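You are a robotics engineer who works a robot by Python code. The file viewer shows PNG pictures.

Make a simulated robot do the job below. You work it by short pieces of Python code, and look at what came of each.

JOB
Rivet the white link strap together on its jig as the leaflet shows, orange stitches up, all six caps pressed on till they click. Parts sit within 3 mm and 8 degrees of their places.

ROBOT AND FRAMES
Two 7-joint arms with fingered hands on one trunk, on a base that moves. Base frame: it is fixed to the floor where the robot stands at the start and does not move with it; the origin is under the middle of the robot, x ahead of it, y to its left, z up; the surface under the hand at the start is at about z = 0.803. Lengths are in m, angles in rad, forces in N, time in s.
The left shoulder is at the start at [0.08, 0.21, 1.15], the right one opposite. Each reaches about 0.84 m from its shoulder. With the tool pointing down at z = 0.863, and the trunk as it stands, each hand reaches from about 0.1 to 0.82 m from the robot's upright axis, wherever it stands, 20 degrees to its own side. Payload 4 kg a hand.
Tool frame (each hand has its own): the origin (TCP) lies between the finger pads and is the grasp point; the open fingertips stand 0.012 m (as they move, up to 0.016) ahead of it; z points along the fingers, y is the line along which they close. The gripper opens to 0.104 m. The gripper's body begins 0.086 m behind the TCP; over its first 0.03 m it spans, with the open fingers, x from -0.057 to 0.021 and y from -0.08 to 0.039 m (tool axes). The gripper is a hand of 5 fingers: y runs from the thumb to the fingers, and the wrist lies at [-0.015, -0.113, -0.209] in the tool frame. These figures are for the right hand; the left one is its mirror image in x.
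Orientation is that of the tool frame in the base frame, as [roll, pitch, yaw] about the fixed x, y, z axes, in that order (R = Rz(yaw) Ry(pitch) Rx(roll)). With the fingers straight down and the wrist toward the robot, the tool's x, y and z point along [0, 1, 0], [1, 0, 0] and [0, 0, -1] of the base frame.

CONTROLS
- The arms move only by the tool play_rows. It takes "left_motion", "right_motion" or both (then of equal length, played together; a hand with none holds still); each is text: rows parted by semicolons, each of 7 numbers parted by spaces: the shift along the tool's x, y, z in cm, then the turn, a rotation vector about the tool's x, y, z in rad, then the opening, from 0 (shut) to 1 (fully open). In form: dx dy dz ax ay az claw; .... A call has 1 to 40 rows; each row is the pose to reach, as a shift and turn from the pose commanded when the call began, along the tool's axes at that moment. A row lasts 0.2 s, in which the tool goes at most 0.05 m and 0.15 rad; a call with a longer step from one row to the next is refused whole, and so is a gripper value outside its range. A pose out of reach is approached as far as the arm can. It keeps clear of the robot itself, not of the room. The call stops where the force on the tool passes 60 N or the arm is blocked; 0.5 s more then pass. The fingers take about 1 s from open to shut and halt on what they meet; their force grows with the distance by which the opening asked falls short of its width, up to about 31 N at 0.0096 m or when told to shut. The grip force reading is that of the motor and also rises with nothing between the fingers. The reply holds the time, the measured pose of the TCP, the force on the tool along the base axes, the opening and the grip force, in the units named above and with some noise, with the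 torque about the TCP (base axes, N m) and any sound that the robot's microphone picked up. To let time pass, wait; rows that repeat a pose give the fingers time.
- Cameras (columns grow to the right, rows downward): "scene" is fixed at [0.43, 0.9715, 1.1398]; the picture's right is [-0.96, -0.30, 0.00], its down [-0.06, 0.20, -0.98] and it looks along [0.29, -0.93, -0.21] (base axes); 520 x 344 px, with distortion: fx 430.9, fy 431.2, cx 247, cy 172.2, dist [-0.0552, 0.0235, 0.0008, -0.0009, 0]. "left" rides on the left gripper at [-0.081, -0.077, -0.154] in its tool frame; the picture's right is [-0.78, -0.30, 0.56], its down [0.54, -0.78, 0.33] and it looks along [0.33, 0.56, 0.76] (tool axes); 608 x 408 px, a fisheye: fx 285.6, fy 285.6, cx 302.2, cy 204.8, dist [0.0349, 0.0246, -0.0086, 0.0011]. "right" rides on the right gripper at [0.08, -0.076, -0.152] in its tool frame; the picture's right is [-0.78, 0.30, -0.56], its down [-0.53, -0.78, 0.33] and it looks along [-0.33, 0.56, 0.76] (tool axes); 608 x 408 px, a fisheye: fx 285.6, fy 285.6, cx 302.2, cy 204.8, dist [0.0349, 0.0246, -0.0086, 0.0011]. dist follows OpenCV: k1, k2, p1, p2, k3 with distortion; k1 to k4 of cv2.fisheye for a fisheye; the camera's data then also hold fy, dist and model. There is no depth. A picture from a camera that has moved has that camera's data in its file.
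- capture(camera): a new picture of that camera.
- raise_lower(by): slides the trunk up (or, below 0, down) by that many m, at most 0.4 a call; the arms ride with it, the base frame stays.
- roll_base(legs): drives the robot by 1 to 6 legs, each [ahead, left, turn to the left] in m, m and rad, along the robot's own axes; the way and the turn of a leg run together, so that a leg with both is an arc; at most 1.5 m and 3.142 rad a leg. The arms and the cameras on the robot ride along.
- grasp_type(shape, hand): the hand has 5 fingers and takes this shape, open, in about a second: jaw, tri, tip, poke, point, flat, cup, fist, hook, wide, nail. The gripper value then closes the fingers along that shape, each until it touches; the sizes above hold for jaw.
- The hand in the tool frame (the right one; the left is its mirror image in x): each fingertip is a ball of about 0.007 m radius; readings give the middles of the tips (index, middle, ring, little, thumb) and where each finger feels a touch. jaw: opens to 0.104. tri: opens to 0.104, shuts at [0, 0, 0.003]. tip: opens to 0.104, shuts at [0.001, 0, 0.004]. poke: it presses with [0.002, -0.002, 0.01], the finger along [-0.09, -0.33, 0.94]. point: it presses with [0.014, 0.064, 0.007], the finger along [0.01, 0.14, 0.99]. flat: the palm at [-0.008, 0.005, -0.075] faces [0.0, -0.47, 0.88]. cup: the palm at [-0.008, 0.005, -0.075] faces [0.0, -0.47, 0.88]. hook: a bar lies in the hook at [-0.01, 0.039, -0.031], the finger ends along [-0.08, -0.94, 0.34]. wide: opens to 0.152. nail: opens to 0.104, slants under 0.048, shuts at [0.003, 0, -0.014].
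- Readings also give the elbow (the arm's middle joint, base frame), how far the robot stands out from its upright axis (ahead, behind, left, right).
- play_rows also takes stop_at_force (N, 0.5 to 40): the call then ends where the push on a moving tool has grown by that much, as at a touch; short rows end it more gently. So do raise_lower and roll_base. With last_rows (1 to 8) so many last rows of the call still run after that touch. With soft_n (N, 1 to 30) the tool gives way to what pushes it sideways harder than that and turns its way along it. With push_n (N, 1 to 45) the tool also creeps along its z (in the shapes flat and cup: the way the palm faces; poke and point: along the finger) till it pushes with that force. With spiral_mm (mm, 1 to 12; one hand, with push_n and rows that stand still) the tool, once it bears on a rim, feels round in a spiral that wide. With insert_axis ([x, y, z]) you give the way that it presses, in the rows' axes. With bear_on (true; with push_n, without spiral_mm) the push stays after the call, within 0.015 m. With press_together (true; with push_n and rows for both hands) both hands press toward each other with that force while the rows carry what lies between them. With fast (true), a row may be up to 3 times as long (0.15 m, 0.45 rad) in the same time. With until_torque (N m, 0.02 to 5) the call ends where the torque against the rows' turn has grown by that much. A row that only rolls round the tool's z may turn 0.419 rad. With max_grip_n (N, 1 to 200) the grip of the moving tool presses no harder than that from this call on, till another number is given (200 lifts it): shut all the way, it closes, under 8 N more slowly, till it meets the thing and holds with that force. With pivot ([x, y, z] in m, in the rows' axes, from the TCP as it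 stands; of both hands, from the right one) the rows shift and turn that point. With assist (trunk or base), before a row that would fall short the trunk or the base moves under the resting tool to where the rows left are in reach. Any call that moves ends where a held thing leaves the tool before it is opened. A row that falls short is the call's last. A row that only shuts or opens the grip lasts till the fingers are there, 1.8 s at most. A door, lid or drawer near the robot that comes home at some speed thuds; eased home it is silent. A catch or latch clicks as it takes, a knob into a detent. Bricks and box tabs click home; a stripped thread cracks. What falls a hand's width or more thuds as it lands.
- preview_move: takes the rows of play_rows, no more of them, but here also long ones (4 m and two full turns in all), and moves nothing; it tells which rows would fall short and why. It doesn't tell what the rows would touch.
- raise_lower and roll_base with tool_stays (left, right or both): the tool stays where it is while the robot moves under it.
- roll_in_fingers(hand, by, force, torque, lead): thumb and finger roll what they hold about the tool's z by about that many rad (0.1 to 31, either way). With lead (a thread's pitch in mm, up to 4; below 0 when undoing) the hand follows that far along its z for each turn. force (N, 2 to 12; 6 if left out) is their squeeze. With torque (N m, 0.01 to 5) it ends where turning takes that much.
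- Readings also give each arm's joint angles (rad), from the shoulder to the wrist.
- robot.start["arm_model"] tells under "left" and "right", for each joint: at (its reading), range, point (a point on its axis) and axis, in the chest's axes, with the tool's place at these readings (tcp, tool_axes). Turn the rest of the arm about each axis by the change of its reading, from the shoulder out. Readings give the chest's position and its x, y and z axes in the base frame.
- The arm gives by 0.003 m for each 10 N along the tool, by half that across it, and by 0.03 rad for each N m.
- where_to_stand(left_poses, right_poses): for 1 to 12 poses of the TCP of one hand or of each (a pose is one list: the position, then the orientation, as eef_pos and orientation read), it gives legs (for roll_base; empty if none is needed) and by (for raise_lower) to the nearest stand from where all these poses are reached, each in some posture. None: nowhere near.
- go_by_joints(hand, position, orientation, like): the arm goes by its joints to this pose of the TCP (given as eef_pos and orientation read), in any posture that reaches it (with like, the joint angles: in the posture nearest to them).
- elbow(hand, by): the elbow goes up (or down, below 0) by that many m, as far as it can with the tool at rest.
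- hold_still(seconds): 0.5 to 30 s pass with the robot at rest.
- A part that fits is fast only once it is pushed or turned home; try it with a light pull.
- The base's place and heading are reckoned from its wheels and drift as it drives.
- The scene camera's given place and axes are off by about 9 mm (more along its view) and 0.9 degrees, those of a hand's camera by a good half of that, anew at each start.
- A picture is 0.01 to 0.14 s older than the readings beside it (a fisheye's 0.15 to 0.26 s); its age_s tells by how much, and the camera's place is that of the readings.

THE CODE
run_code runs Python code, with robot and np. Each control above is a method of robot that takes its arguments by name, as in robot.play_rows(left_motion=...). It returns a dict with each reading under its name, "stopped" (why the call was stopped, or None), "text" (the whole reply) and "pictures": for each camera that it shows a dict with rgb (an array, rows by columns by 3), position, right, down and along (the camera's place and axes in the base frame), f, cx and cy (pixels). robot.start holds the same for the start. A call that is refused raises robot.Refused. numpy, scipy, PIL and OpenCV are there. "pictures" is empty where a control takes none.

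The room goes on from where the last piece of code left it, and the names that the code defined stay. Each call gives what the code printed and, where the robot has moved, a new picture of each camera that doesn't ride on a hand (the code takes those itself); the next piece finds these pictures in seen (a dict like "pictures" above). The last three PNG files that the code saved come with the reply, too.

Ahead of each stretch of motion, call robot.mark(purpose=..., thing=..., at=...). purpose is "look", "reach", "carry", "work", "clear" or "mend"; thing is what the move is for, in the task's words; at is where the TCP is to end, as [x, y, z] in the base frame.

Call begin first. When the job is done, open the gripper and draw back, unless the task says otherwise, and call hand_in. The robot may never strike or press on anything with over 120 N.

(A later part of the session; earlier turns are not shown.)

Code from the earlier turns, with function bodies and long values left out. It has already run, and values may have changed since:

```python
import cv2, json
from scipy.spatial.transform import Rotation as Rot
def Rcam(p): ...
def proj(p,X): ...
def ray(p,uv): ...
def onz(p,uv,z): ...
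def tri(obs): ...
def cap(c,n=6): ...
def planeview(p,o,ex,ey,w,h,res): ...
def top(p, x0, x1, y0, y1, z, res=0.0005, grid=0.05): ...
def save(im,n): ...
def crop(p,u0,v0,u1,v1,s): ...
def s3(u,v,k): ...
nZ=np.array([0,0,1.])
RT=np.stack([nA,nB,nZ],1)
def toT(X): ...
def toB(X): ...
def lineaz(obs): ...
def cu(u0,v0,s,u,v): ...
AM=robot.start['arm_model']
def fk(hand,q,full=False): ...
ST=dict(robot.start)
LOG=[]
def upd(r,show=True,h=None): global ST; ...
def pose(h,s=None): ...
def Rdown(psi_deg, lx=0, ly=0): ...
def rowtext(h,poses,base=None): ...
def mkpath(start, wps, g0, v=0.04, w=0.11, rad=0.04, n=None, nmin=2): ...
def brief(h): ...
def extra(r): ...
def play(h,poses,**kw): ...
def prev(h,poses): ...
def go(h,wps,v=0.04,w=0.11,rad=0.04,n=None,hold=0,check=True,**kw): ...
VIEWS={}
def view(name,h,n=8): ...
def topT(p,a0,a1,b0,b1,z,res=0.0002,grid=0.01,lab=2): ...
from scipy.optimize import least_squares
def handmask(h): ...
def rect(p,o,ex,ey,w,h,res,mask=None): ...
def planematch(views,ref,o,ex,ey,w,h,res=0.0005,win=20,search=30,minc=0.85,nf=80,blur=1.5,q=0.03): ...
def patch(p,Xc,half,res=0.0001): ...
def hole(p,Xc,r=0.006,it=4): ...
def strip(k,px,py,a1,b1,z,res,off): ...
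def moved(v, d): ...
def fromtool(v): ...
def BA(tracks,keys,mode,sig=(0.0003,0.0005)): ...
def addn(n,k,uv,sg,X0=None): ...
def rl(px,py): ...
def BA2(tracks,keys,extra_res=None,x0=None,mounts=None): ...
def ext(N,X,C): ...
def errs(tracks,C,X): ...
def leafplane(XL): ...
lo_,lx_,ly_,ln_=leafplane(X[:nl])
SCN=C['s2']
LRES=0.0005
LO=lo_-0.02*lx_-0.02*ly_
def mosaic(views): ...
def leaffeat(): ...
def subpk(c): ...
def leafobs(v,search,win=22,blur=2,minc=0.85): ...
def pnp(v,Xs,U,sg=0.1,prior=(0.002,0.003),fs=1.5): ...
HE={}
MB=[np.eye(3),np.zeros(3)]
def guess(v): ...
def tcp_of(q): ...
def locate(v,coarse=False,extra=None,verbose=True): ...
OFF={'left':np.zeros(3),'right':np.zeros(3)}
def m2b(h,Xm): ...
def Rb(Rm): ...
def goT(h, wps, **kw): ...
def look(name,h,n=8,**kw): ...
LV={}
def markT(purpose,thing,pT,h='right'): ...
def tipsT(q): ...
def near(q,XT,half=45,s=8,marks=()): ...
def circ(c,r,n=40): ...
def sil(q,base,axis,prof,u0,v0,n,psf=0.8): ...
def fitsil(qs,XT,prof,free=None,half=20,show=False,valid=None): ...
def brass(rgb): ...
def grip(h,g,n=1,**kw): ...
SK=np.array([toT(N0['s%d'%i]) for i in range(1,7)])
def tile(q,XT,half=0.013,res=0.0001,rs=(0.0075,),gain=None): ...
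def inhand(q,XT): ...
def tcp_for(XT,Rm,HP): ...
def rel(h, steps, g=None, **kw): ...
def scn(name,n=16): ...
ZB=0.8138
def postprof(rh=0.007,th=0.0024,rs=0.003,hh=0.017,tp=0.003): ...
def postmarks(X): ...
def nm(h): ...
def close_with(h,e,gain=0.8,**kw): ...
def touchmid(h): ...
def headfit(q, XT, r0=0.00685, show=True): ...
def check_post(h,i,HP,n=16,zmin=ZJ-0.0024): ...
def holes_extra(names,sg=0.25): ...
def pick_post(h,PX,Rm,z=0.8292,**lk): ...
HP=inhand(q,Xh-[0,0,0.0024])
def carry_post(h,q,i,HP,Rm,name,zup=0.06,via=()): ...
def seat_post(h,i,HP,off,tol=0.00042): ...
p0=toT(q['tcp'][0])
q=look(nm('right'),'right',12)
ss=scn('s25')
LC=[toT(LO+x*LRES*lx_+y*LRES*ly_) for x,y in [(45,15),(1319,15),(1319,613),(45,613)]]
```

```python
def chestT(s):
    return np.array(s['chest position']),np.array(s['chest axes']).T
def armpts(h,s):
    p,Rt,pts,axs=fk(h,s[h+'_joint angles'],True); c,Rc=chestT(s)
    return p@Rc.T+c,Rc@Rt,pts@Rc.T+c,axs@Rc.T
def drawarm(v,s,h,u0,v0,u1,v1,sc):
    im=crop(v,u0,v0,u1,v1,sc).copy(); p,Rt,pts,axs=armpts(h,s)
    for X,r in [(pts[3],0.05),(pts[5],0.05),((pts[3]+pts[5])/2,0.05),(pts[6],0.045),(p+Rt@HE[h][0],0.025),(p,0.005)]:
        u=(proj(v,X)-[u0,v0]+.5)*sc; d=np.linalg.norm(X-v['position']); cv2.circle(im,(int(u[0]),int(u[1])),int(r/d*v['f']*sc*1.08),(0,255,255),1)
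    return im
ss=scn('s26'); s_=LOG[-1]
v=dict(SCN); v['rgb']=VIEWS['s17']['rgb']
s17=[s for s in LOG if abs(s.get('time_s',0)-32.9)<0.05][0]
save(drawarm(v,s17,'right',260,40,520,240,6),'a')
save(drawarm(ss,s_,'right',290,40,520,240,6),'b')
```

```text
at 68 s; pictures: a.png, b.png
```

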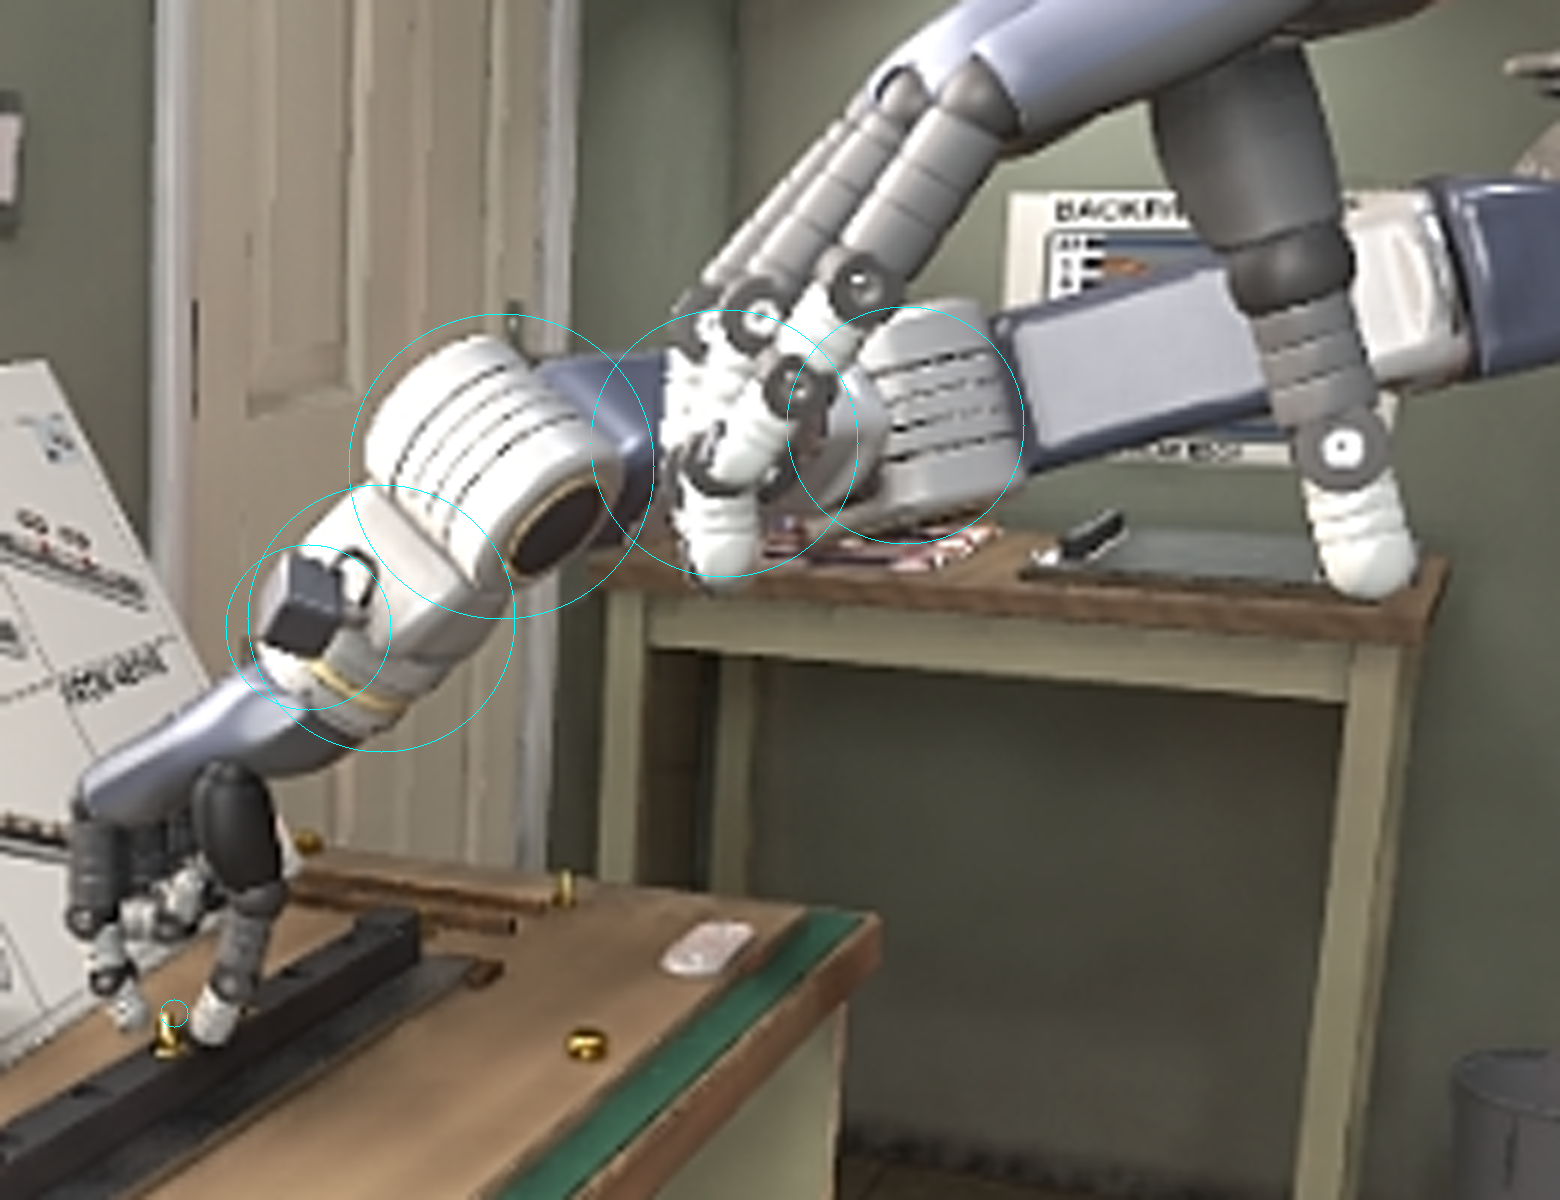

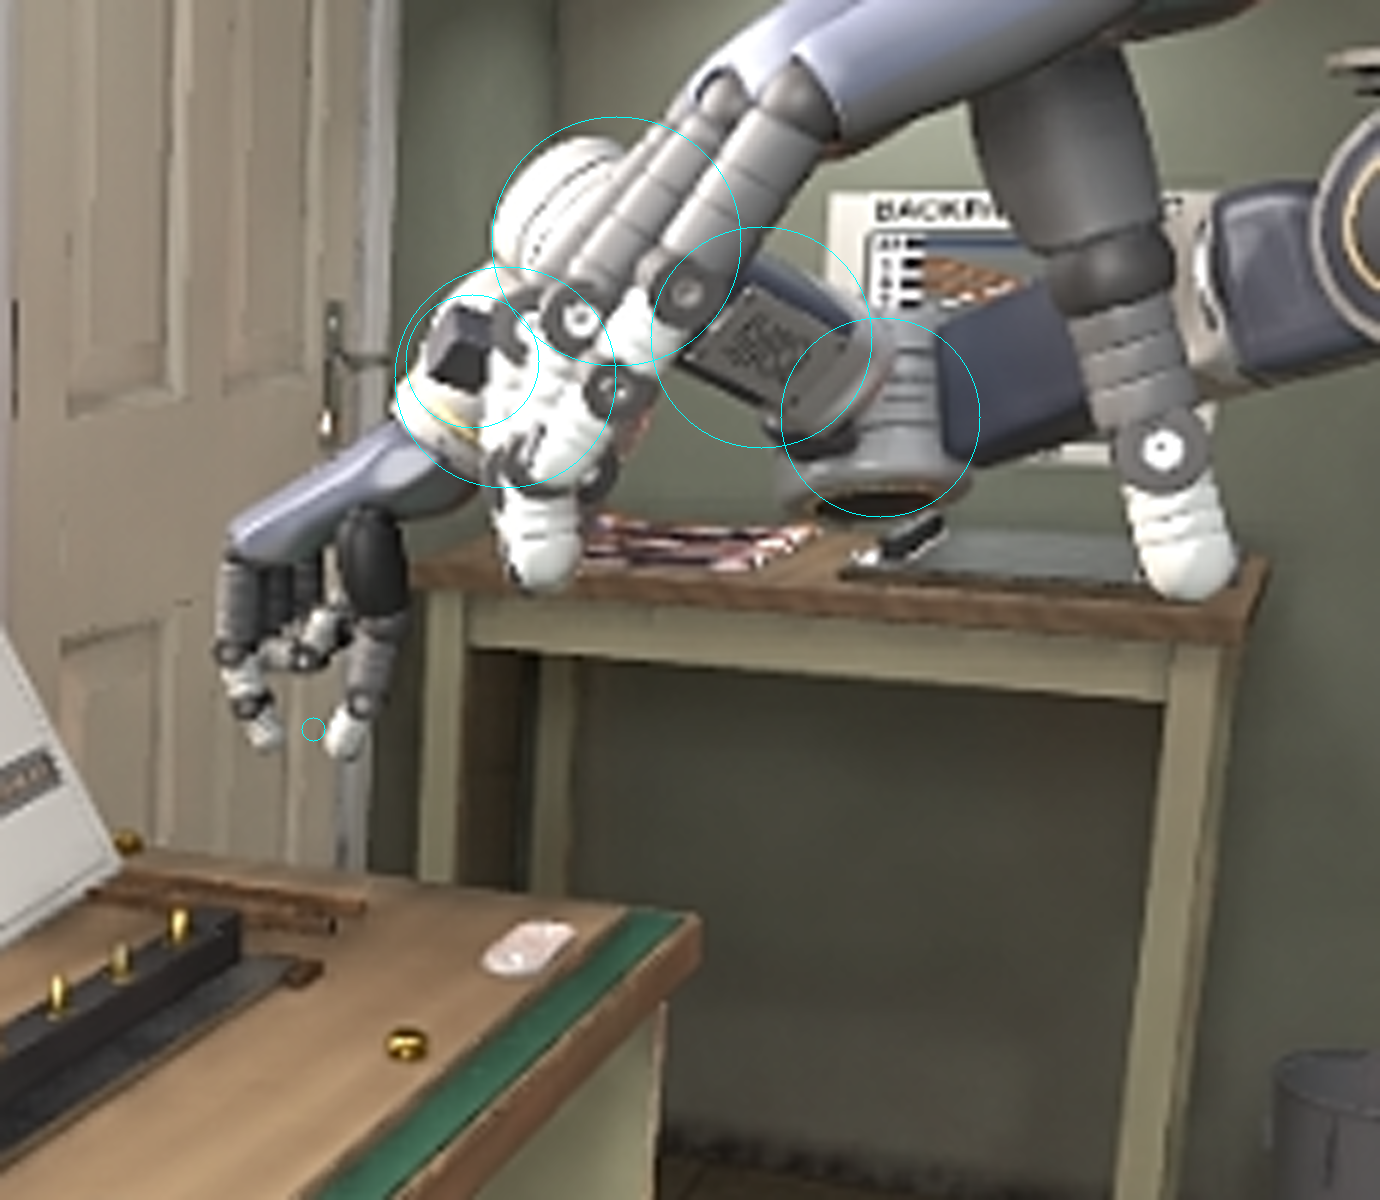

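```python
ss=scn('s27',24); ql=locate(view('l27','left',16)); LV['l27']=ql
save(near(ss,[0.9,0.40,0.84],half=75,s=9),'a')
save(np.hstack([topT(ss,0.70,1.06,0.15,0.60,ZB+0.003,0.0006,0.02,2),topT(ql,0.70,1.06,0.40,0.60,ZB+0.003,0.0006,0.02,2)]),'b')
```

```text
loc n=20 med 0.09 px; tcp T [0.2651 0.5071 1.0836] vs reading mm [ 0.2 -1.8  0.7] rot mrad [-1.5 -0.3 -0.9] sd mm 1.51
crop origin 51 143 scale 9
at 68 s; pictures: a.png, b.png
```

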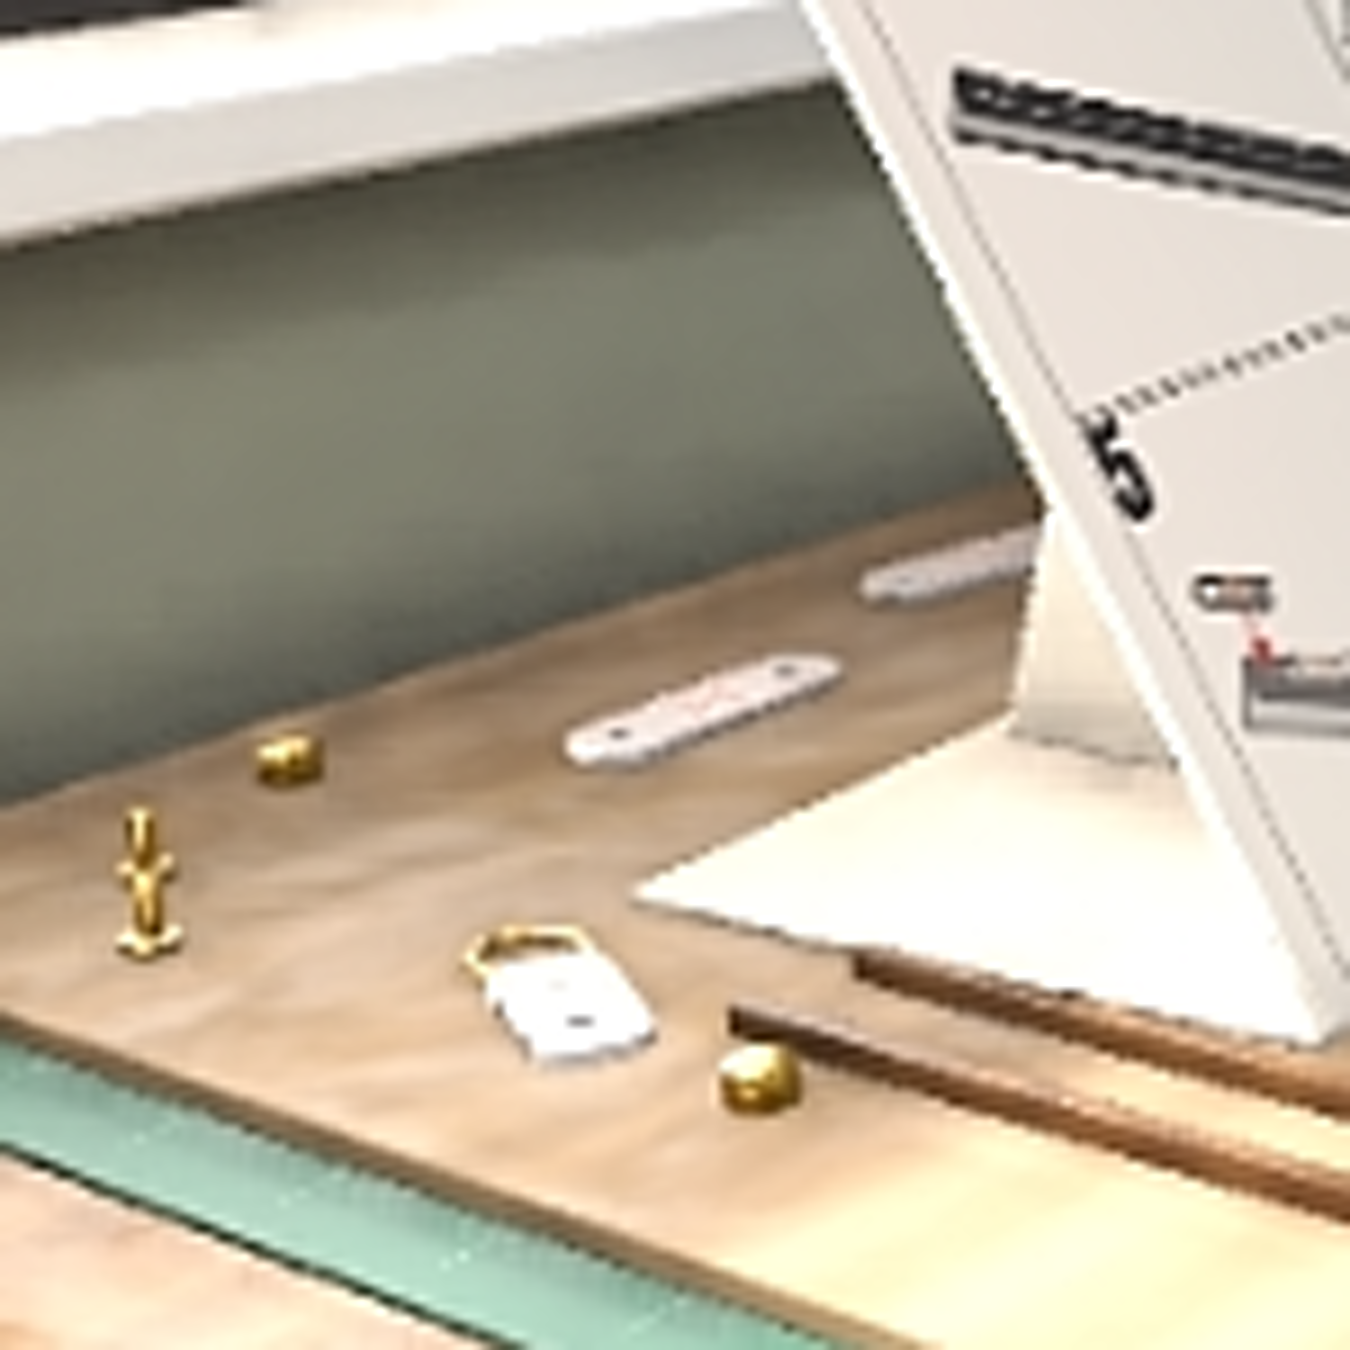

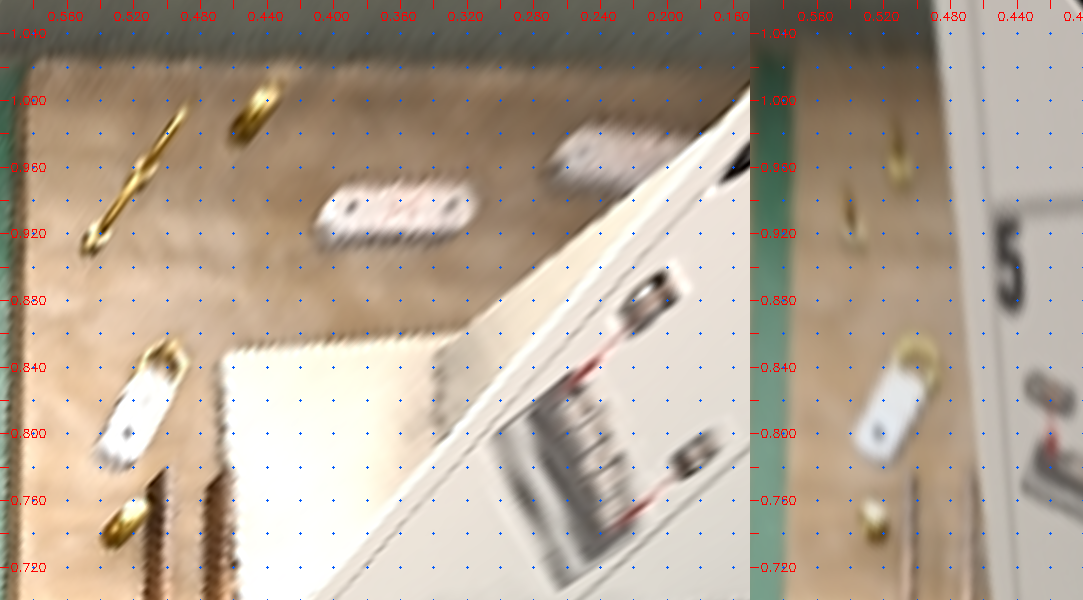

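```python
LC=np.array(LC); eu=LC[2]-LC[3]; eu[2]=0; LWID=np.linalg.norm(eu); eu/=LWID; ew=np.cross(nZ,eu); ew*=np.sign(ew[0]); L0=LC[3].copy()
def toLf(X): d=np.asarray(X)-L0; return np.stack([d@eu,d@ew,d[...,2]],-1)
r0_=toT(onz(ss,cu(51,143,9,1010,730),0.8186)); print('rib foot',r0_,toLf(r0_))
d=toT(ray(ss,cu(51,143,9,1050,515))); o=toT(ss['position']); t=((r0_-o)@eu)/(d@eu); print('rib pt',toLf(o+t*d))
print('plate corner',toLf(toT(onz(ss,cu(51,143,9,635,890),0.8186))))
# sill again with the calibrated cameras
def lineaz2(obs):
    A=np.zeros((2,2)); b=np.zeros(2)
    for p,uv in obs:
        v=toT(ray(p,uv))[[0,2]]; v/=np.linalg.norm(v); M=np.eye(2)-np.outer(v,v); A+=M; b+=M@toT(p['position'])[[0,2]]
    return np.linalg.solve(A,b)
l0=locate(VIEWS['l0'],verbose=False)
def az(p,uv,a):
    d=toT(ray(p,uv)); o=toT(p['position']); return (o+d*(a-o[0])/d[0]).round(4)
for a in [0.96,0.98,1.0,1.02]:
    print(a,'top',az(ss,cu(0,90,7,0,543),a),az(ss,cu(0,90,7,970,368),a),az(l0,cu(100,0,6,1000,0),a),az(l0,cu(100,0,6,500,420),a))
    print(a,'bot',az(ss,cu(0,90,7,0,635),a),az(ss,cu(0,90,7,1000,432),a),az(l0,cu(100,0,6,1085,0),a),az(l0,cu(100,0,6,340,628),a))
```

```text
rib foot [0.84720295 0.33933429 0.8186    ] [1.25082746e-01 1.78533347e-01 2.84351620e-05]
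rib pt [0.12508275 0.16248875 0.05883892]
plate corner [-3.16749790e-03  1.85344686e-01  2.84351620e-05]
0.96 top [0.96   0.634  0.9916] [0.96   0.2912 0.9933] [0.96   0.5869 1.0026] [0.96   0.9163 1.0032]
0.96 bot [0.96   0.6369 0.968 ] [0.96   0.2785 0.9689] [0.96   0.559  0.9798] [0.96  1.096 0.983]
0.98 top [0.98   0.6234 0.9878] [0.98   0.2717 0.9895] [0.98   0.5918 0.9962] [0.98   0.93   0.9968]
0.98 bot [0.98   0.6265 0.9635] [0.98   0.2587 0.9644] [0.98   0.5632 0.9728] [0.98   1.1145 0.9761]
1.0 top [1.     0.6128 0.9839] [1.     0.2522 0.9857] [1.     0.5967 0.9898] [1.     0.9437 0.9905]
1.0 bot [1.     0.616  0.9591] [1.     0.2389 0.96  ] [1.     0.5673 0.9658] [1.     1.1331 0.9692]
1.02 top [1.02   0.6023 0.9801] [1.02   0.2327 0.9819] [1.02   0.6016 0.9834] [1.02   0.9574 0.9841]
1.02 bot [1.02   0.6055 0.9546] [1.02   0.2191 0.9556] [1.02   0.5715 0.9588] [1.02   1.1516 0.9623]
at 68 s; pictures: none, as the robot has not moved
```

```python
def sdbox(Pq,lo,hi):
    c=(np.array(lo)+hi)/2; h=(np.array(hi)-lo)/2; d=np.abs(Pq-c)-h
    return np.linalg.norm(np.maximum(d,0),axis=-1)+np.minimum(d.max(-1),0)
c30,s30=np.cos(np.radians(30)),0.5
def envdist(PT):
    L=toLf(PT); s=L[:,1]*s30+L[:,2]*c30; n=L[:,1]*c30-L[:,2]*s30   # s up the panel, n behind it
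    panel=sdbox(np.c_[L[:,0],s,n],[-0.002,0,-0.001],[LWID+0.002,0.301,0.005])
    nb=((L[:,1]-0.1785)+0.273*L[:,2])/np.hypot(1,0.273)
    d2=np.maximum(nb,-n); apex=np.hypot(L[:,1]-0.121,L[:,2]-0.21); d2=np.where((L[:,2]>0.21),np.maximum(d2,apex*0.9),d2)
    du=np.abs(L[:,0]-LWID/2)-(LWID/2-0.122); rib=np.hypot(np.maximum(d2,0),np.maximum(du,0))+np.minimum(np.maximum(d2,du),0)
    sill=sdbox(PT,[1.018,-0.1,0.948],[1.2,1.4,0.985]); wall=1.045-PT[:,0]
    table=sdbox(PT,[0.44,-0.295,0.0],[1.2,1.8,0.815])
    jig=sdbox(PT,[0.585,-0.035,0.8],[0.617,0.37,0.857])
    return np.stack([panel,rib,sill,wall,table,jig],1)
HS=np.array([[-.015,-.071,-.153,.042],[-.015,-.053,-.129,.038],[-.015,-.025,-.107,.032],[.003,.005,-.088,.02],[-.035,.005,-.088,.022],[.008,.028,-.072,.014],[-.02,.028,-.072,.014],[-.045,.022,-.075,.013],
 [.005,.032,-.035,.011],[-.01,.02,-.037,.013],[-.028,.018,-.042,.012],[-.045,.012,-.052,.012],[.008,-.03,-.07,.018],[.002,-.032,-.035,.012],[.081,-.08,-.16,.024],[.045,-.075,-.155,.018]])
def handspheres(h,p,Rt):
    c=HS[:,:3]*([1,1,1] if h=='right' else [-1,1,1]); return p+c@Rt.T,HS[:,3]
def armspheres(pts):
    S_,E_,W_=pts[1],pts[3],pts[5]
    c=[S_]+[S_+(E_-S_)*t for t in (.25,.45,.65,.82)]+[E_]+[E_+(W_-E_)*t for t in (.17,.3,.43,.56,.7,.84)]+[W_]
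    return np.array(c),np.array([.07,.05,.048,.048,.048,.06,.045,.043,.042,.042,.042,.043,.048])
def rz(t): return np.array([[np.cos(t),-np.sin(t),0],[np.sin(t),np.cos(t),0],[0,0,1]])
def fkT(h,q,st):
    # st: a, b, heading, chest z in table axes
    p,Rt,pts,axs=fk(h,q,True); Rr=rz(st[2]); o=np.array([st[0],st[1],st[3]])
    return o+Rr@p,Rr@Rt,o+pts@Rr.T,axs@Rr.T
def clear(h,q,st,detail=False):
    p,Rt,pts,axs=fkT(h,q,st); c1,r1=handspheres(h,p,Rt); c2,r2=armspheres(pts)
    D=envdist(np.vstack([c1,c2]))-np.r_[r1,r2][:,None]
    if detail:
        i,j=np.unravel_index(D.argmin(),D.shape); return round(D.min(),4),('hand%d'%i if i<len(r1) else 'arm%d'%(i-len(r1))),['panel','rib','sill','wall','table','jig'][j]
    return D
def RTd(psi,lx=0,ly=0): return RT.T@Rdown(psi,lx,ly)
QR={h:np.array(AM[h]['range']) for h in AM}
def bodyclear(h,q):
    p,Rt,pts,axs=fk(h,q,True); c2,r2=armspheres(pts); c1,r1=handspheres(h,p,Rt); c=np.vstack([c2[2:],c1]); r=np.r_[r2[2:],r1]
    return sdbox(c,[-0.13,-0.13,-0.9],[0.12,0.13,0.3])-r
def standT():
    x,y,t=ST['robot x, y, heading']; c=toT(MB[0]@np.array(ST['chest position'])+MB[1]); ax=toT(MB[0]@np.array(ST['chest axes'])[0]); return np.array([c[0],c[1],np.arctan2(ax[1],ax[0]),c[2]])
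def search(h,XT,ori_lo,ori_hi,st_lo,st_hi,ntry=12,want=0.035,seed=0,q0=None,elb=0.35,wl=0.0003):
    rng=np.random.default_rng(seed); lo=np.r_[QR[h][:,0]+0.08,st_lo,ori_lo]; hi=np.r_[QR[h][:,1]-0.08,np.array(st_hi)+1e-6,np.array(ori_hi)+1e-6]; lo[3]=elb; out=[]
    def f(x):
        q=x[:7]; st=x[7:11]; o=x[11:]; p,Rt,pts,axs=fkT(h,q,st)
        c1,r1=handspheres(h,p,Rt); c2,r2=armspheres(pts); D=envdist(np.vstack([c1,c2]))-np.r_[r1,r2][:,None]; D[:16,4:]+=0.02
        return np.r_[(p-XT)*30,Rot.from_matrix(RTd(*o).T@Rt).as_rotvec()*6,np.maximum(want-D.min(1),0)*3,np.maximum(0.02-bodyclear(h,q),0)*3,o[1:]*wl,(q-[0,1.2,-1.3,1,0.5,-1.3,1])*0.002]
    for k in range(ntry):
        x0=lo+(hi-lo)*rng.uniform(0.1,0.9,len(lo)); x0[:7]=np.clip((np.array([0.3,1.3,-1.3,0.9,0.6,-1.3,1.2]) if q0 is None else q0)+rng.normal(0,0.5 if k else 0,7),lo[:7]+1e-3,hi[:7]-1e-3)
        s=least_squares(f,x0,bounds=(lo,hi),x_scale=np.r_[np.ones(7),.2,.2,1,.2,50,50,50],max_nfev=60)
        out.append((s.cost,s.x,np.linalg.norm(s.fun[:3])/30,np.linalg.norm(s.fun[3:6])/6))
    out.sort(key=lambda t:t[0]); c,x,ep,er=out[0]
    print('err %.4f %.3f'%(ep,er),'clear',clear(h,x[:7],x[7:11],True),'q',x[:7].round(2),'stand',np.r_[x[7:9],np.degrees(x[9]),x[10]].round(3),'ori',x[11:].round(0))
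    return x
print(standT(),clear('right',ST['right_joint angles'],standT(),True))
import time; t0=time.time()
FL=([0.1,0.2,-1.2,0.9],[0.185,0.65,0.3,1.46])
for n,X_,lo,hi in [('PA',[0.915,0.539,0.829],[-70,0,0],[20,0,0]),('PB',[0.955,0.511,0.829],[-70,0,0],[20,0,0]),('C4',[0.988,0.452,0.825],[-80,0,0],[20,0,0])]:
    print(n); x=search('left',np.array(X_),lo,hi,*FL,ntry=5)
print(time.time()-t0)
```

```text
[1.45840146e-03 7.70107244e-04 2.40855437e-01 1.14950000e+00] (np.float64(0.0989), 'hand8', 'jig')
PA
err 0.0000 0.000 clear (np.float64(0.0356), 'hand14', 'panel') q [ 0.77  1.26 -1.77  0.97  0.82 -0.83  1.07] stand [  0.169   0.543 -30.136   1.222] ori [-2.  0.  0.]
PB
err 0.0000 0.000 clear (np.float64(0.037), 'hand13', 'table') q [ 0.52  1.21 -1.45  0.71  0.9  -0.8   0.57] stand [  0.184   0.507 -22.349   1.197] ori [-10.   0.   0.]
C4
err 0.0008 0.001 clear (np.float64(0.0144), 'hand8', 'wall') q [ 1.16  1.58 -1.06  0.9   0.71 -1.59  0.9 ] stand [  0.185   0.65  -67.627   0.915] ori [9. 0. 0.]
13.74156141281128
at 68 s; pictures: none, as the robot has not moved
```

```python
t0=time.time()
RE=([0.3,-0.8,-0.8,0.9],[0.765,-0.575,2.6,1.46])
print('C4'); x=search('left',np.array([0.988,0.452,0.825]),[-80,-1,-1],[-20,1,1],*FL,ntry=8)
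for h in ['left','right']:
    FLh=FL if h=='left' else ([0.1,0.2,0.0,0.9],[0.185,0.68,1.5,1.46])
    for ly in [1,25,45]:
        print('LB1 front',h,ly); x=search(h,np.array([0.936,0.36,0.812]),[-15,-8,-ly],[15,8,ly],*FLh,ntry=6)
print(time.time()-t0)
```

```text
C4
err 0.0014 0.002 clear (np.float64(0.0112), 'hand7', 'wall') q [ 0.52  1.13 -0.73  0.68  0.52 -1.01  0.19] stand [  0.179   0.534 -33.905   1.127] ori [-20.  -1.   1.]
LB1 front left 1
err 0.0002 0.000 clear (np.float64(-0.0281), 'arm11', 'panel') q [ 0.65  0.69  0.55  0.35 -0.5  -0.36  0.16] stand [  0.178   0.297 -46.663   1.408] ori [ 7. -0. -1.]
LB1 front left 25
err 0.0001 0.000 clear (np.float64(0.0122), 'hand10', 'table') q [ 0.7   1.35 -0.93  0.86  0.99 -1.22  0.6 ] stand [  0.184   0.587 -43.835   0.987] ori [-15.   5. -21.]
LB1 front left 45
err 0.0001 0.000 clear (np.float64(0.0117), 'hand10', 'table') q [ 0.8   1.33 -1.36  0.82  1.23 -0.88  0.69] stand [  0.179   0.623 -48.156   1.076] ori [-15.   4. -23.]
LB1 front right 1
err 0.0002 0.000 clear (np.float64(-0.0283), 'arm11', 'panel') q [ 0.87  1.08 -1.77  0.35  1.14 -0.43  0.59] stand [ 0.158  0.636 26.548  1.307] ori [-15.  -1.  -1.]
LB1 front right 25
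err 0.0001 0.000 clear (np.float64(-0.0264), 'arm12', 'panel') q [ 1.12  0.93 -1.44  0.35  0.18 -0.34  0.66] stand [ 0.125  0.626 41.007  1.323] ori [  1.  -8. -25.]
LB1 front right 45
err 0.0005 0.001 clear (np.float64(0.007), 'hand13', 'table') q [ 1.5   0.93 -1.19  0.35 -0.25 -0.75  0.71] stand [ 0.149  0.68  60.125  1.28 ] ori [-15.  -4. -45.]
51.46683049201965
at 68 s; pictures: none, as the robot has not moved
```

```python
t0=time.time()
for n,X_ in [('LB3',[0.97,-0.18,0.812]),('LB2',[0.968,0.22,0.812]),('LB1',[0.936,0.36,0.812])]:
  for h in ['left','right']:
    for ly in [1,30]:
        print(n,'end',h,ly); x=search(h,np.array(X_),[-15,-8,-ly],[15,8,ly],*RE,ntry=6)
print(time.time()-t0)
```

```text
LB3 end left 1
err 0.0006 0.003 clear (np.float64(-0.0176), 'arm12', 'panel') q [-0.16  0.67  0.88  0.84  0.25 -0.97 -1.3 ] stand [ 0.673 -0.782 43.577  1.295] ori [15. -8.  1.]
LB3 end left 30
err 0.0000 0.000 clear (np.float64(0.0137), 'hand13', 'table') q [-0.11  0.87 -1.16  0.9   0.22 -0.74  0.41] stand [ 0.538 -0.615 54.506  1.237] ori [15. -7. 17.]
LB3 end right 1
err 0.0002 0.001 clear (np.float64(0.011), 'arm12', 'panel') q [ 0.77  1.11 -0.99  1.12  0.19 -1.58  1.23] stand [ 0.438 -0.729 83.769  1.069] ori [15. -4.  1.]
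LB3 end right 30
err 0.0000 0.000 clear (np.float64(0.0167), 'hand13', 'table') q [ 0.01  1.05 -1.31  0.93  0.25 -1.27  1.77] stand [ 0.482 -0.617 43.703  1.179] ori [ 7. -5. 13.]
LB2 end left 1
err 0.0007 0.003 clear (np.float64(-0.0331), 'arm10', 'panel') q [ 1.15  1.54 -2.12  0.45 -0.44  0.9   2.  ] stand [ 0.691 -0.575 19.677  1.1  ] ori [15. -3.  1.]
LB2 end left 30
err 0.0002 0.000 clear (np.float64(0.0133), 'hand8', 'table') q [ 0.68  0.98  0.89  0.93 -0.16 -1.16 -1.63] stand [ 0.765 -0.598 16.829  1.144] ori [15.  3. 27.]
LB2 end right 1
err 0.0002 0.000 clear (np.float64(0.0162), 'hand8', 'table') q [ 0.93  1.6  -0.98  0.37  0.5  -1.74  1.45] stand [  0.724  -0.576 129.349   0.96 ] ori [6. 8. 1.]
LB2 end right 30
err 0.0002 0.000 clear (np.float64(0.013), 'hand10', 'table') q [ 0.41  1.35 -1.    0.39  0.38 -1.27  1.77] stand [  0.681  -0.58  102.566   1.079] ori [ 7.  5. 20.]
LB1 end left 1
err 0.0457 0.248 clear (np.float64(-0.054), 'arm12', 'rib') q [ 1.36  1.62 -1.94  0.35  2.66 -0.93 -1.31] stand [ 0.765 -0.575 18.379  0.999] ori [15. -8.  1.]
LB1 end left 30
err 0.0081 0.041 clear (np.float64(0.0023), 'arm3', 'panel') q [ 1.12  1.57  1.5   0.35 -0.93 -1.01 -1.7 ] stand [ 0.765 -0.575 10.079  0.992] ori [15.  3. 30.]
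LB1 end right 1
err 0.0343 0.189 clear (np.float64(-0.0365), 'arm12', 'rib') q [ 1.22  1.58 -1.63  0.35  0.83 -1.29  1.54] stand [  0.765  -0.575 148.969   0.993] ori [15. -8.  1.]
LB1 end right 30
err 0.0003 0.000 clear (np.float64(0.0051), 'hand10', 'table') q [ 1.24  1.61 -1.4   0.35  0.97 -1.11  1.6 ] stand [  0.765  -0.577 144.659   0.958] ori [15.  8. 30.]
67.77320051193237
at 68 s; pictures: none, as the robot has not moved
```

```python
def clear(h,q,st,detail=False):
    p,Rt,pts,axs=fkT(h,q,st); c1,r1=handspheres(h,p,Rt); c2,r2=armspheres(pts)
    D=envdist(np.vstack([c1,c2]))-np.r_[r1,r2][:,None]
    if detail:
        D=D.copy(); tb=D[:,4].min(); D[:16,4:]+=1
        i,j=np.unravel_index(D.argmin(),D.shape); return '%.3f %s-%s (table %.3f)'%(D.min(),('hand%d'%i if i<len(r1) else 'arm%d'%(i-len(r1))),['panel','rib','sill','wall','table','jig'][j],tb)
    return D
t0=time.time()
for b_,th_ in [(0.5,-35),(0.56,-45),(0.62,-50)]:
    st=([0.178,b_,np.radians(th_),0.95],[0.178,b_,np.radians(th_),1.3]); print('STAND',b_,th_)
    for n,h,X_,lo,hi in [('PB','left',[0.955,0.511,0.829],[-45,0,0],[0,0,0]),('C4','left',[0.988,0.452,0.825],[-70,-5,-10],[0,10,10]),('LB1','left',[0.936,0.36,0.816],[-20,-3,-25],[0,3,0]),('s2','left',[0.6015,0.2556,0.86],[-30,0,0],[0,0,0]),('LR','right',[0.484,-0.14,0.816],[-2,0,0],[2,0,0]),('s56','right',[0.597,0.047,0.85],[-2,0,0],[2,0,0])]:
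        print(n,end=' '); x=search(h,np.array(X_),lo,hi,*st,ntry=3,q0=np.array([0.7,1.3,-1.2,0.9,0.8,-1.1,0.7]))
print(time.time()-t0)
save(topT(l0,0.2,0.6,0.0,1.0,0.0,0.001,0.05,2),'a')
```

```text
STAND 0.5 -35
PB err 0.0000 0.000 clear 0.039 hand4-sill (table 0.037) q [ 0.91  1.06 -1.29  0.92  0.69 -0.89  0.52] stand [  0.178   0.5   -35.      1.208] ori [-10.   0.   0.]
C4 err 0.0006 0.001 clear 0.018 hand8-wall (table 0.030) q [ 0.81  1.2  -1.34  0.89  0.72 -0.86  0.9 ] stand [  0.178   0.5   -35.      1.143] ori [  0.  -5. -10.]
LB1 err 0.0000 0.000 clear 0.035 arm11-panel (table 0.016) q [ 0.7   1.2  -1.    0.86  1.11 -1.02  0.34] stand [  0.178   0.5   -35.      1.067] ori [-20.   2. -23.]
s2 err 0.0000 0.000 clear 0.065 hand10-panel (table 0.068) q [ 0.41  0.96 -1.42  1.77  0.36 -1.62  1.23] stand [  0.178   0.5   -35.      1.163] ori [-30.   0.   0.]
LR err 0.0000 0.000 clear 0.173 arm11-table (table 0.024) q [ 0.8   1.23 -0.78  1.04  1.19 -1.46 -0.59] stand [  0.178   0.5   -35.      1.005] ori [-2.  0.  0.]
s56 err 0.0000 0.000 clear 0.074 hand8-panel (table 0.058) q [ 0.58  1.1  -1.07  1.37  0.99 -1.26 -0.01] stand [  0.178   0.5   -35.      1.094] ori [-2.  0.  0.]
STAND 0.56 -45
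PB err 0.0000 0.000 clear 0.040 hand4-sill (table 0.037) q [ 1.02  1.08 -0.97  1.16  0.53 -1.28  0.53] stand [  0.178   0.56  -45.      1.097] ori [-8.  0.  0.]
C4 err 0.0008 0.001 clear 0.017 hand4-sill (table 0.029) q [ 0.86  1.18 -0.93  1.    0.57 -1.15  0.19] stand [  0.178   0.56  -45.      1.058] ori [-27.  -5.  10.]
LB1 err 0.0000 0.000 clear 0.035 arm11-panel (table 0.017) q [ 0.87  1.25 -1.22  0.88  1.2  -0.93  0.47] stand [  0.178   0.56  -45.      1.088] ori [-20.   3. -22.]
s2 err 0.0000 0.000 clear 0.065 hand10-panel (table 0.068) q [ 0.45  0.96 -1.36  1.71  0.34 -1.66  1.26] stand [  0.178   0.56  -45.      1.158] ori [-30.   0.   0.]
LR err 0.0000 0.000 clear 0.174 arm12-table (table 0.024) q [ 0.37  1.38 -0.59  0.37  1.1  -1.3  -0.96] stand [  0.178   0.56  -45.      1.044] ori [-2.  0.  0.]
s56 err 0.0000 0.000 clear 0.074 hand8-panel (table 0.058) q [ 0.26  1.18 -0.89  0.97  1.03 -1.22 -0.3 ] stand [  0.178   0.56  -45.      1.093] ori [-2.  0.  0.]
STAND 0.62 -50
PB err 0.0000 0.000 clear 0.039 hand4-sill (table 0.037) q [ 1.03  1.1  -1.    1.13  0.53 -1.27  0.6 ] stand [  0.178   0.62  -50.      1.1  ] ori [-9.  0.  0.]
C4 err 0.0008 0.001 clear 0.017 hand4-sill (table 0.029) q [ 0.89  1.15 -1.22  0.86  0.6  -0.91  0.39] stand [  0.178   0.62  -50.      1.147] ori [-27.  -5.  10.]
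LB1 err 0.0000 0.000 clear 0.035 arm11-panel (table 0.017) q [ 0.8   1.17 -0.93  0.85  0.92 -1.03  0.49] stand [  0.178   0.62  -50.      1.077] ori [-20.   2. -21.]
s2 err 0.0000 0.000 clear 0.065 hand10-panel (table 0.068) q [ 0.4   0.85 -1.53  1.31  0.22 -1.3   1.45] stand [  0.178   0.62  -50.      1.297] ori [-29.   0.   0.]
LR err 0.0294 0.165 clear 0.175 arm12-table (table 0.021) q [ 0.38  1.57 -1.58  0.35  2.08 -1.01 -0.98] stand [  0.178   0.62  -50.      1.016] ori [-2.  0.  0.]
s56 err 0.0000 0.000 clear 0.074 hand8-panel (table 0.058) q [ 0.05  1.37 -0.72  0.52  1.06 -1.21 -0.58] stand [  0.178   0.62  -50.      1.063] ori [-2.  0.  0.]
49.56139588356018
at 68 s; pictures: a.png
```

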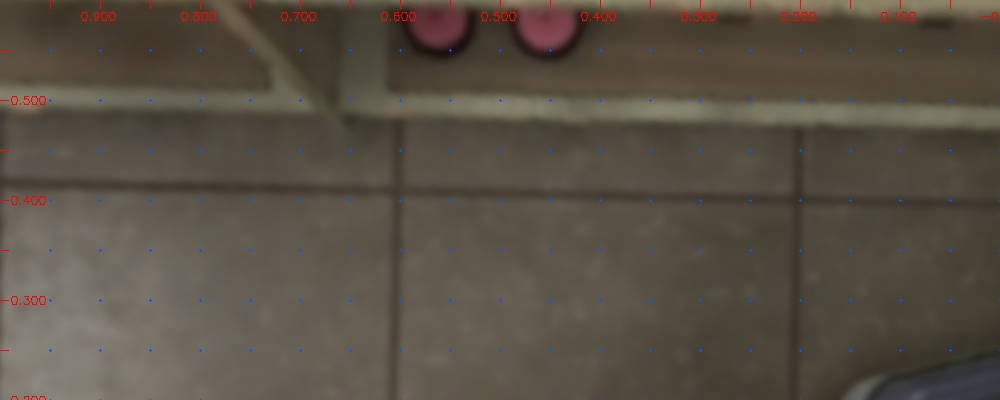

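```python
def twist(D,th):
    if abs(th)<1e-6: return np.array(D)
    J=np.array([[np.sin(th),-(1-np.cos(th))],[1-np.cos(th),np.sin(th)]])/th; return np.linalg.solve(J,D)
def legs_to(stands):
    cur=standT()[:3]; L=[]
    for s_ in stands:
        s_=np.array([s_[0],s_[1],np.radians(s_[2])]); D=rz(-cur[2])[:2,:2]@(s_[:2]-cur[:2]); th=s_[2]-cur[2]; v=twist(D,th); L.append([round(float(v[0]),4),round(float(v[1]),4),round(float(th),4)]); cur=s_
    return L
Lg=legs_to([(0.075,0.25,-11),(0.172,0.5,-35)]); print(Lg)
robot.mark(purpose='reach',thing='fifth post',at=[float(x) for x in toB([0.73,0.635,1.083]).round(3)])
r=upd(robot.roll_base(legs=Lg),False); extra(r); print(ST['robot x, y, heading'],standT()); brief('left'); brief('right')
vl=view('l40','left',12); vr=view('r40','right',12)
save(crop(vl,0,0,608,408,2),'a'); save(crop(vr,0,0,608,408,2),'b')
```

```text
[[0.0802, 0.2493, -0.4328], [-0.0085, 0.27, -0.4189]]
[0.2842, 0.4387, -0.867] [ 0.17717004  0.49319748 -0.62488301  1.1482    ]
left T [0.7312 0.6184 1.082 ] F [-0.1, -1.0, -0.1] gap 0.1037 grip 0.1 q [1.576, 1.374, -0.777, 1.848, 1.459, -1.747, 0.134] t 71.6 chest z 1.1482
right T [0.511  0.0456 0.9295] F [-0.1, 0.4, 0.4] gap 0.0177 grip 0.0 q [0.702, 1.262, -1.356, 1.789, 0.695, -1.602, 1.164] t 71.6 chest z 1.1482
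at 72 s; pictures: scene, a.png, b.png
```

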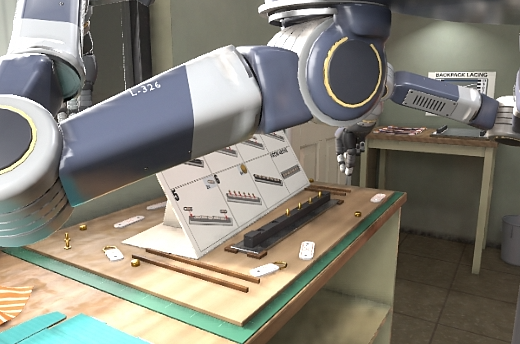

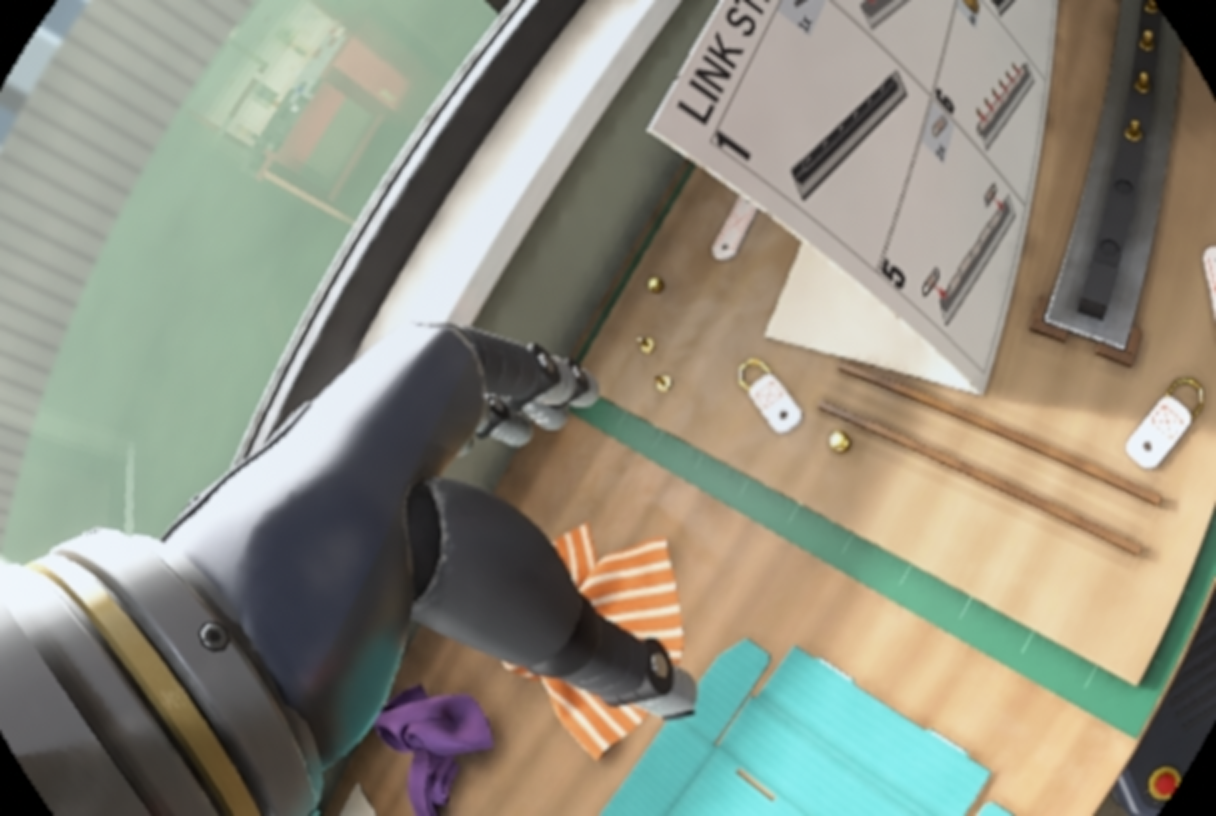

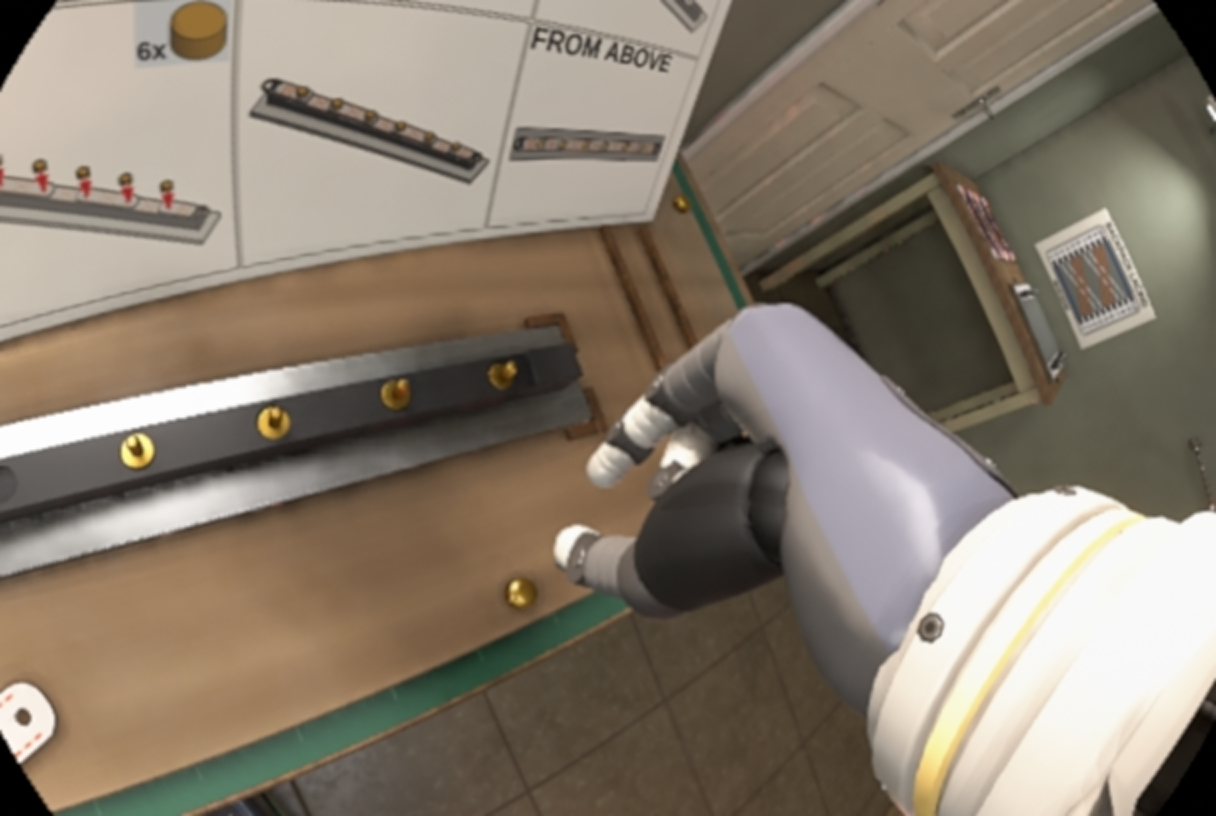

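```python
def rebase(q,v):
    # planar correction of map <- base from one located view
    pm,Rm=q['tcp']; pb,Rb_=v['tool']; w=Rot.from_matrix(Rm@Rb_.T).as_rotvec(); MB[0]=rz(w[2]); t=pm-MB[0]@pb; t[2]=0.0015; MB[1]=t
    print('MB yaw deg %.2f'%np.degrees(w[2]),'tilt',w[:2].round(4),'t',t.round(4),'stand',standT().round(4))
qr=locate(vr,coarse=True); rebase(qr,vr)
qr=locate(vr); ql=locate(vl,coarse=True); LV['r40']=qr; LV['l40']=ql; OFF['right']=qr['off']; OFF['left']=ql['off']
save(topT(ql,0.46,1.06,0.25,0.62,ZB+0.003,0.0005,0.02,2),'a')
```

```text
loc n=43 med 0.07 px; tcp T [0.5188 0.0541 0.9305] vs reading mm [7.9 8.5 1. ] rot mrad [-4.5  5.1 20.4] sd mm 0.25
MB yaw deg 1.17 tilt [-0.0032  0.006 ] t [ 0.0082 -0.004   0.0015] stand [ 0.176   0.4948 -0.6045  1.1497]
loc n=43 med 0.07 px; tcp T [0.5188 0.054  0.9304] vs reading mm [-0.  -0.  -0.6] rot mrad [-4.4  4.6  0.1] sd mm 0.25
loc n=28 med 0.11 px; tcp T [0.7177 0.6318 1.0826] vs reading mm [-9.6  0.6 -0.9] rot mrad [ 0.  -3.1 17. ] sd mm 0.60
at 72 s; pictures: a.png
```

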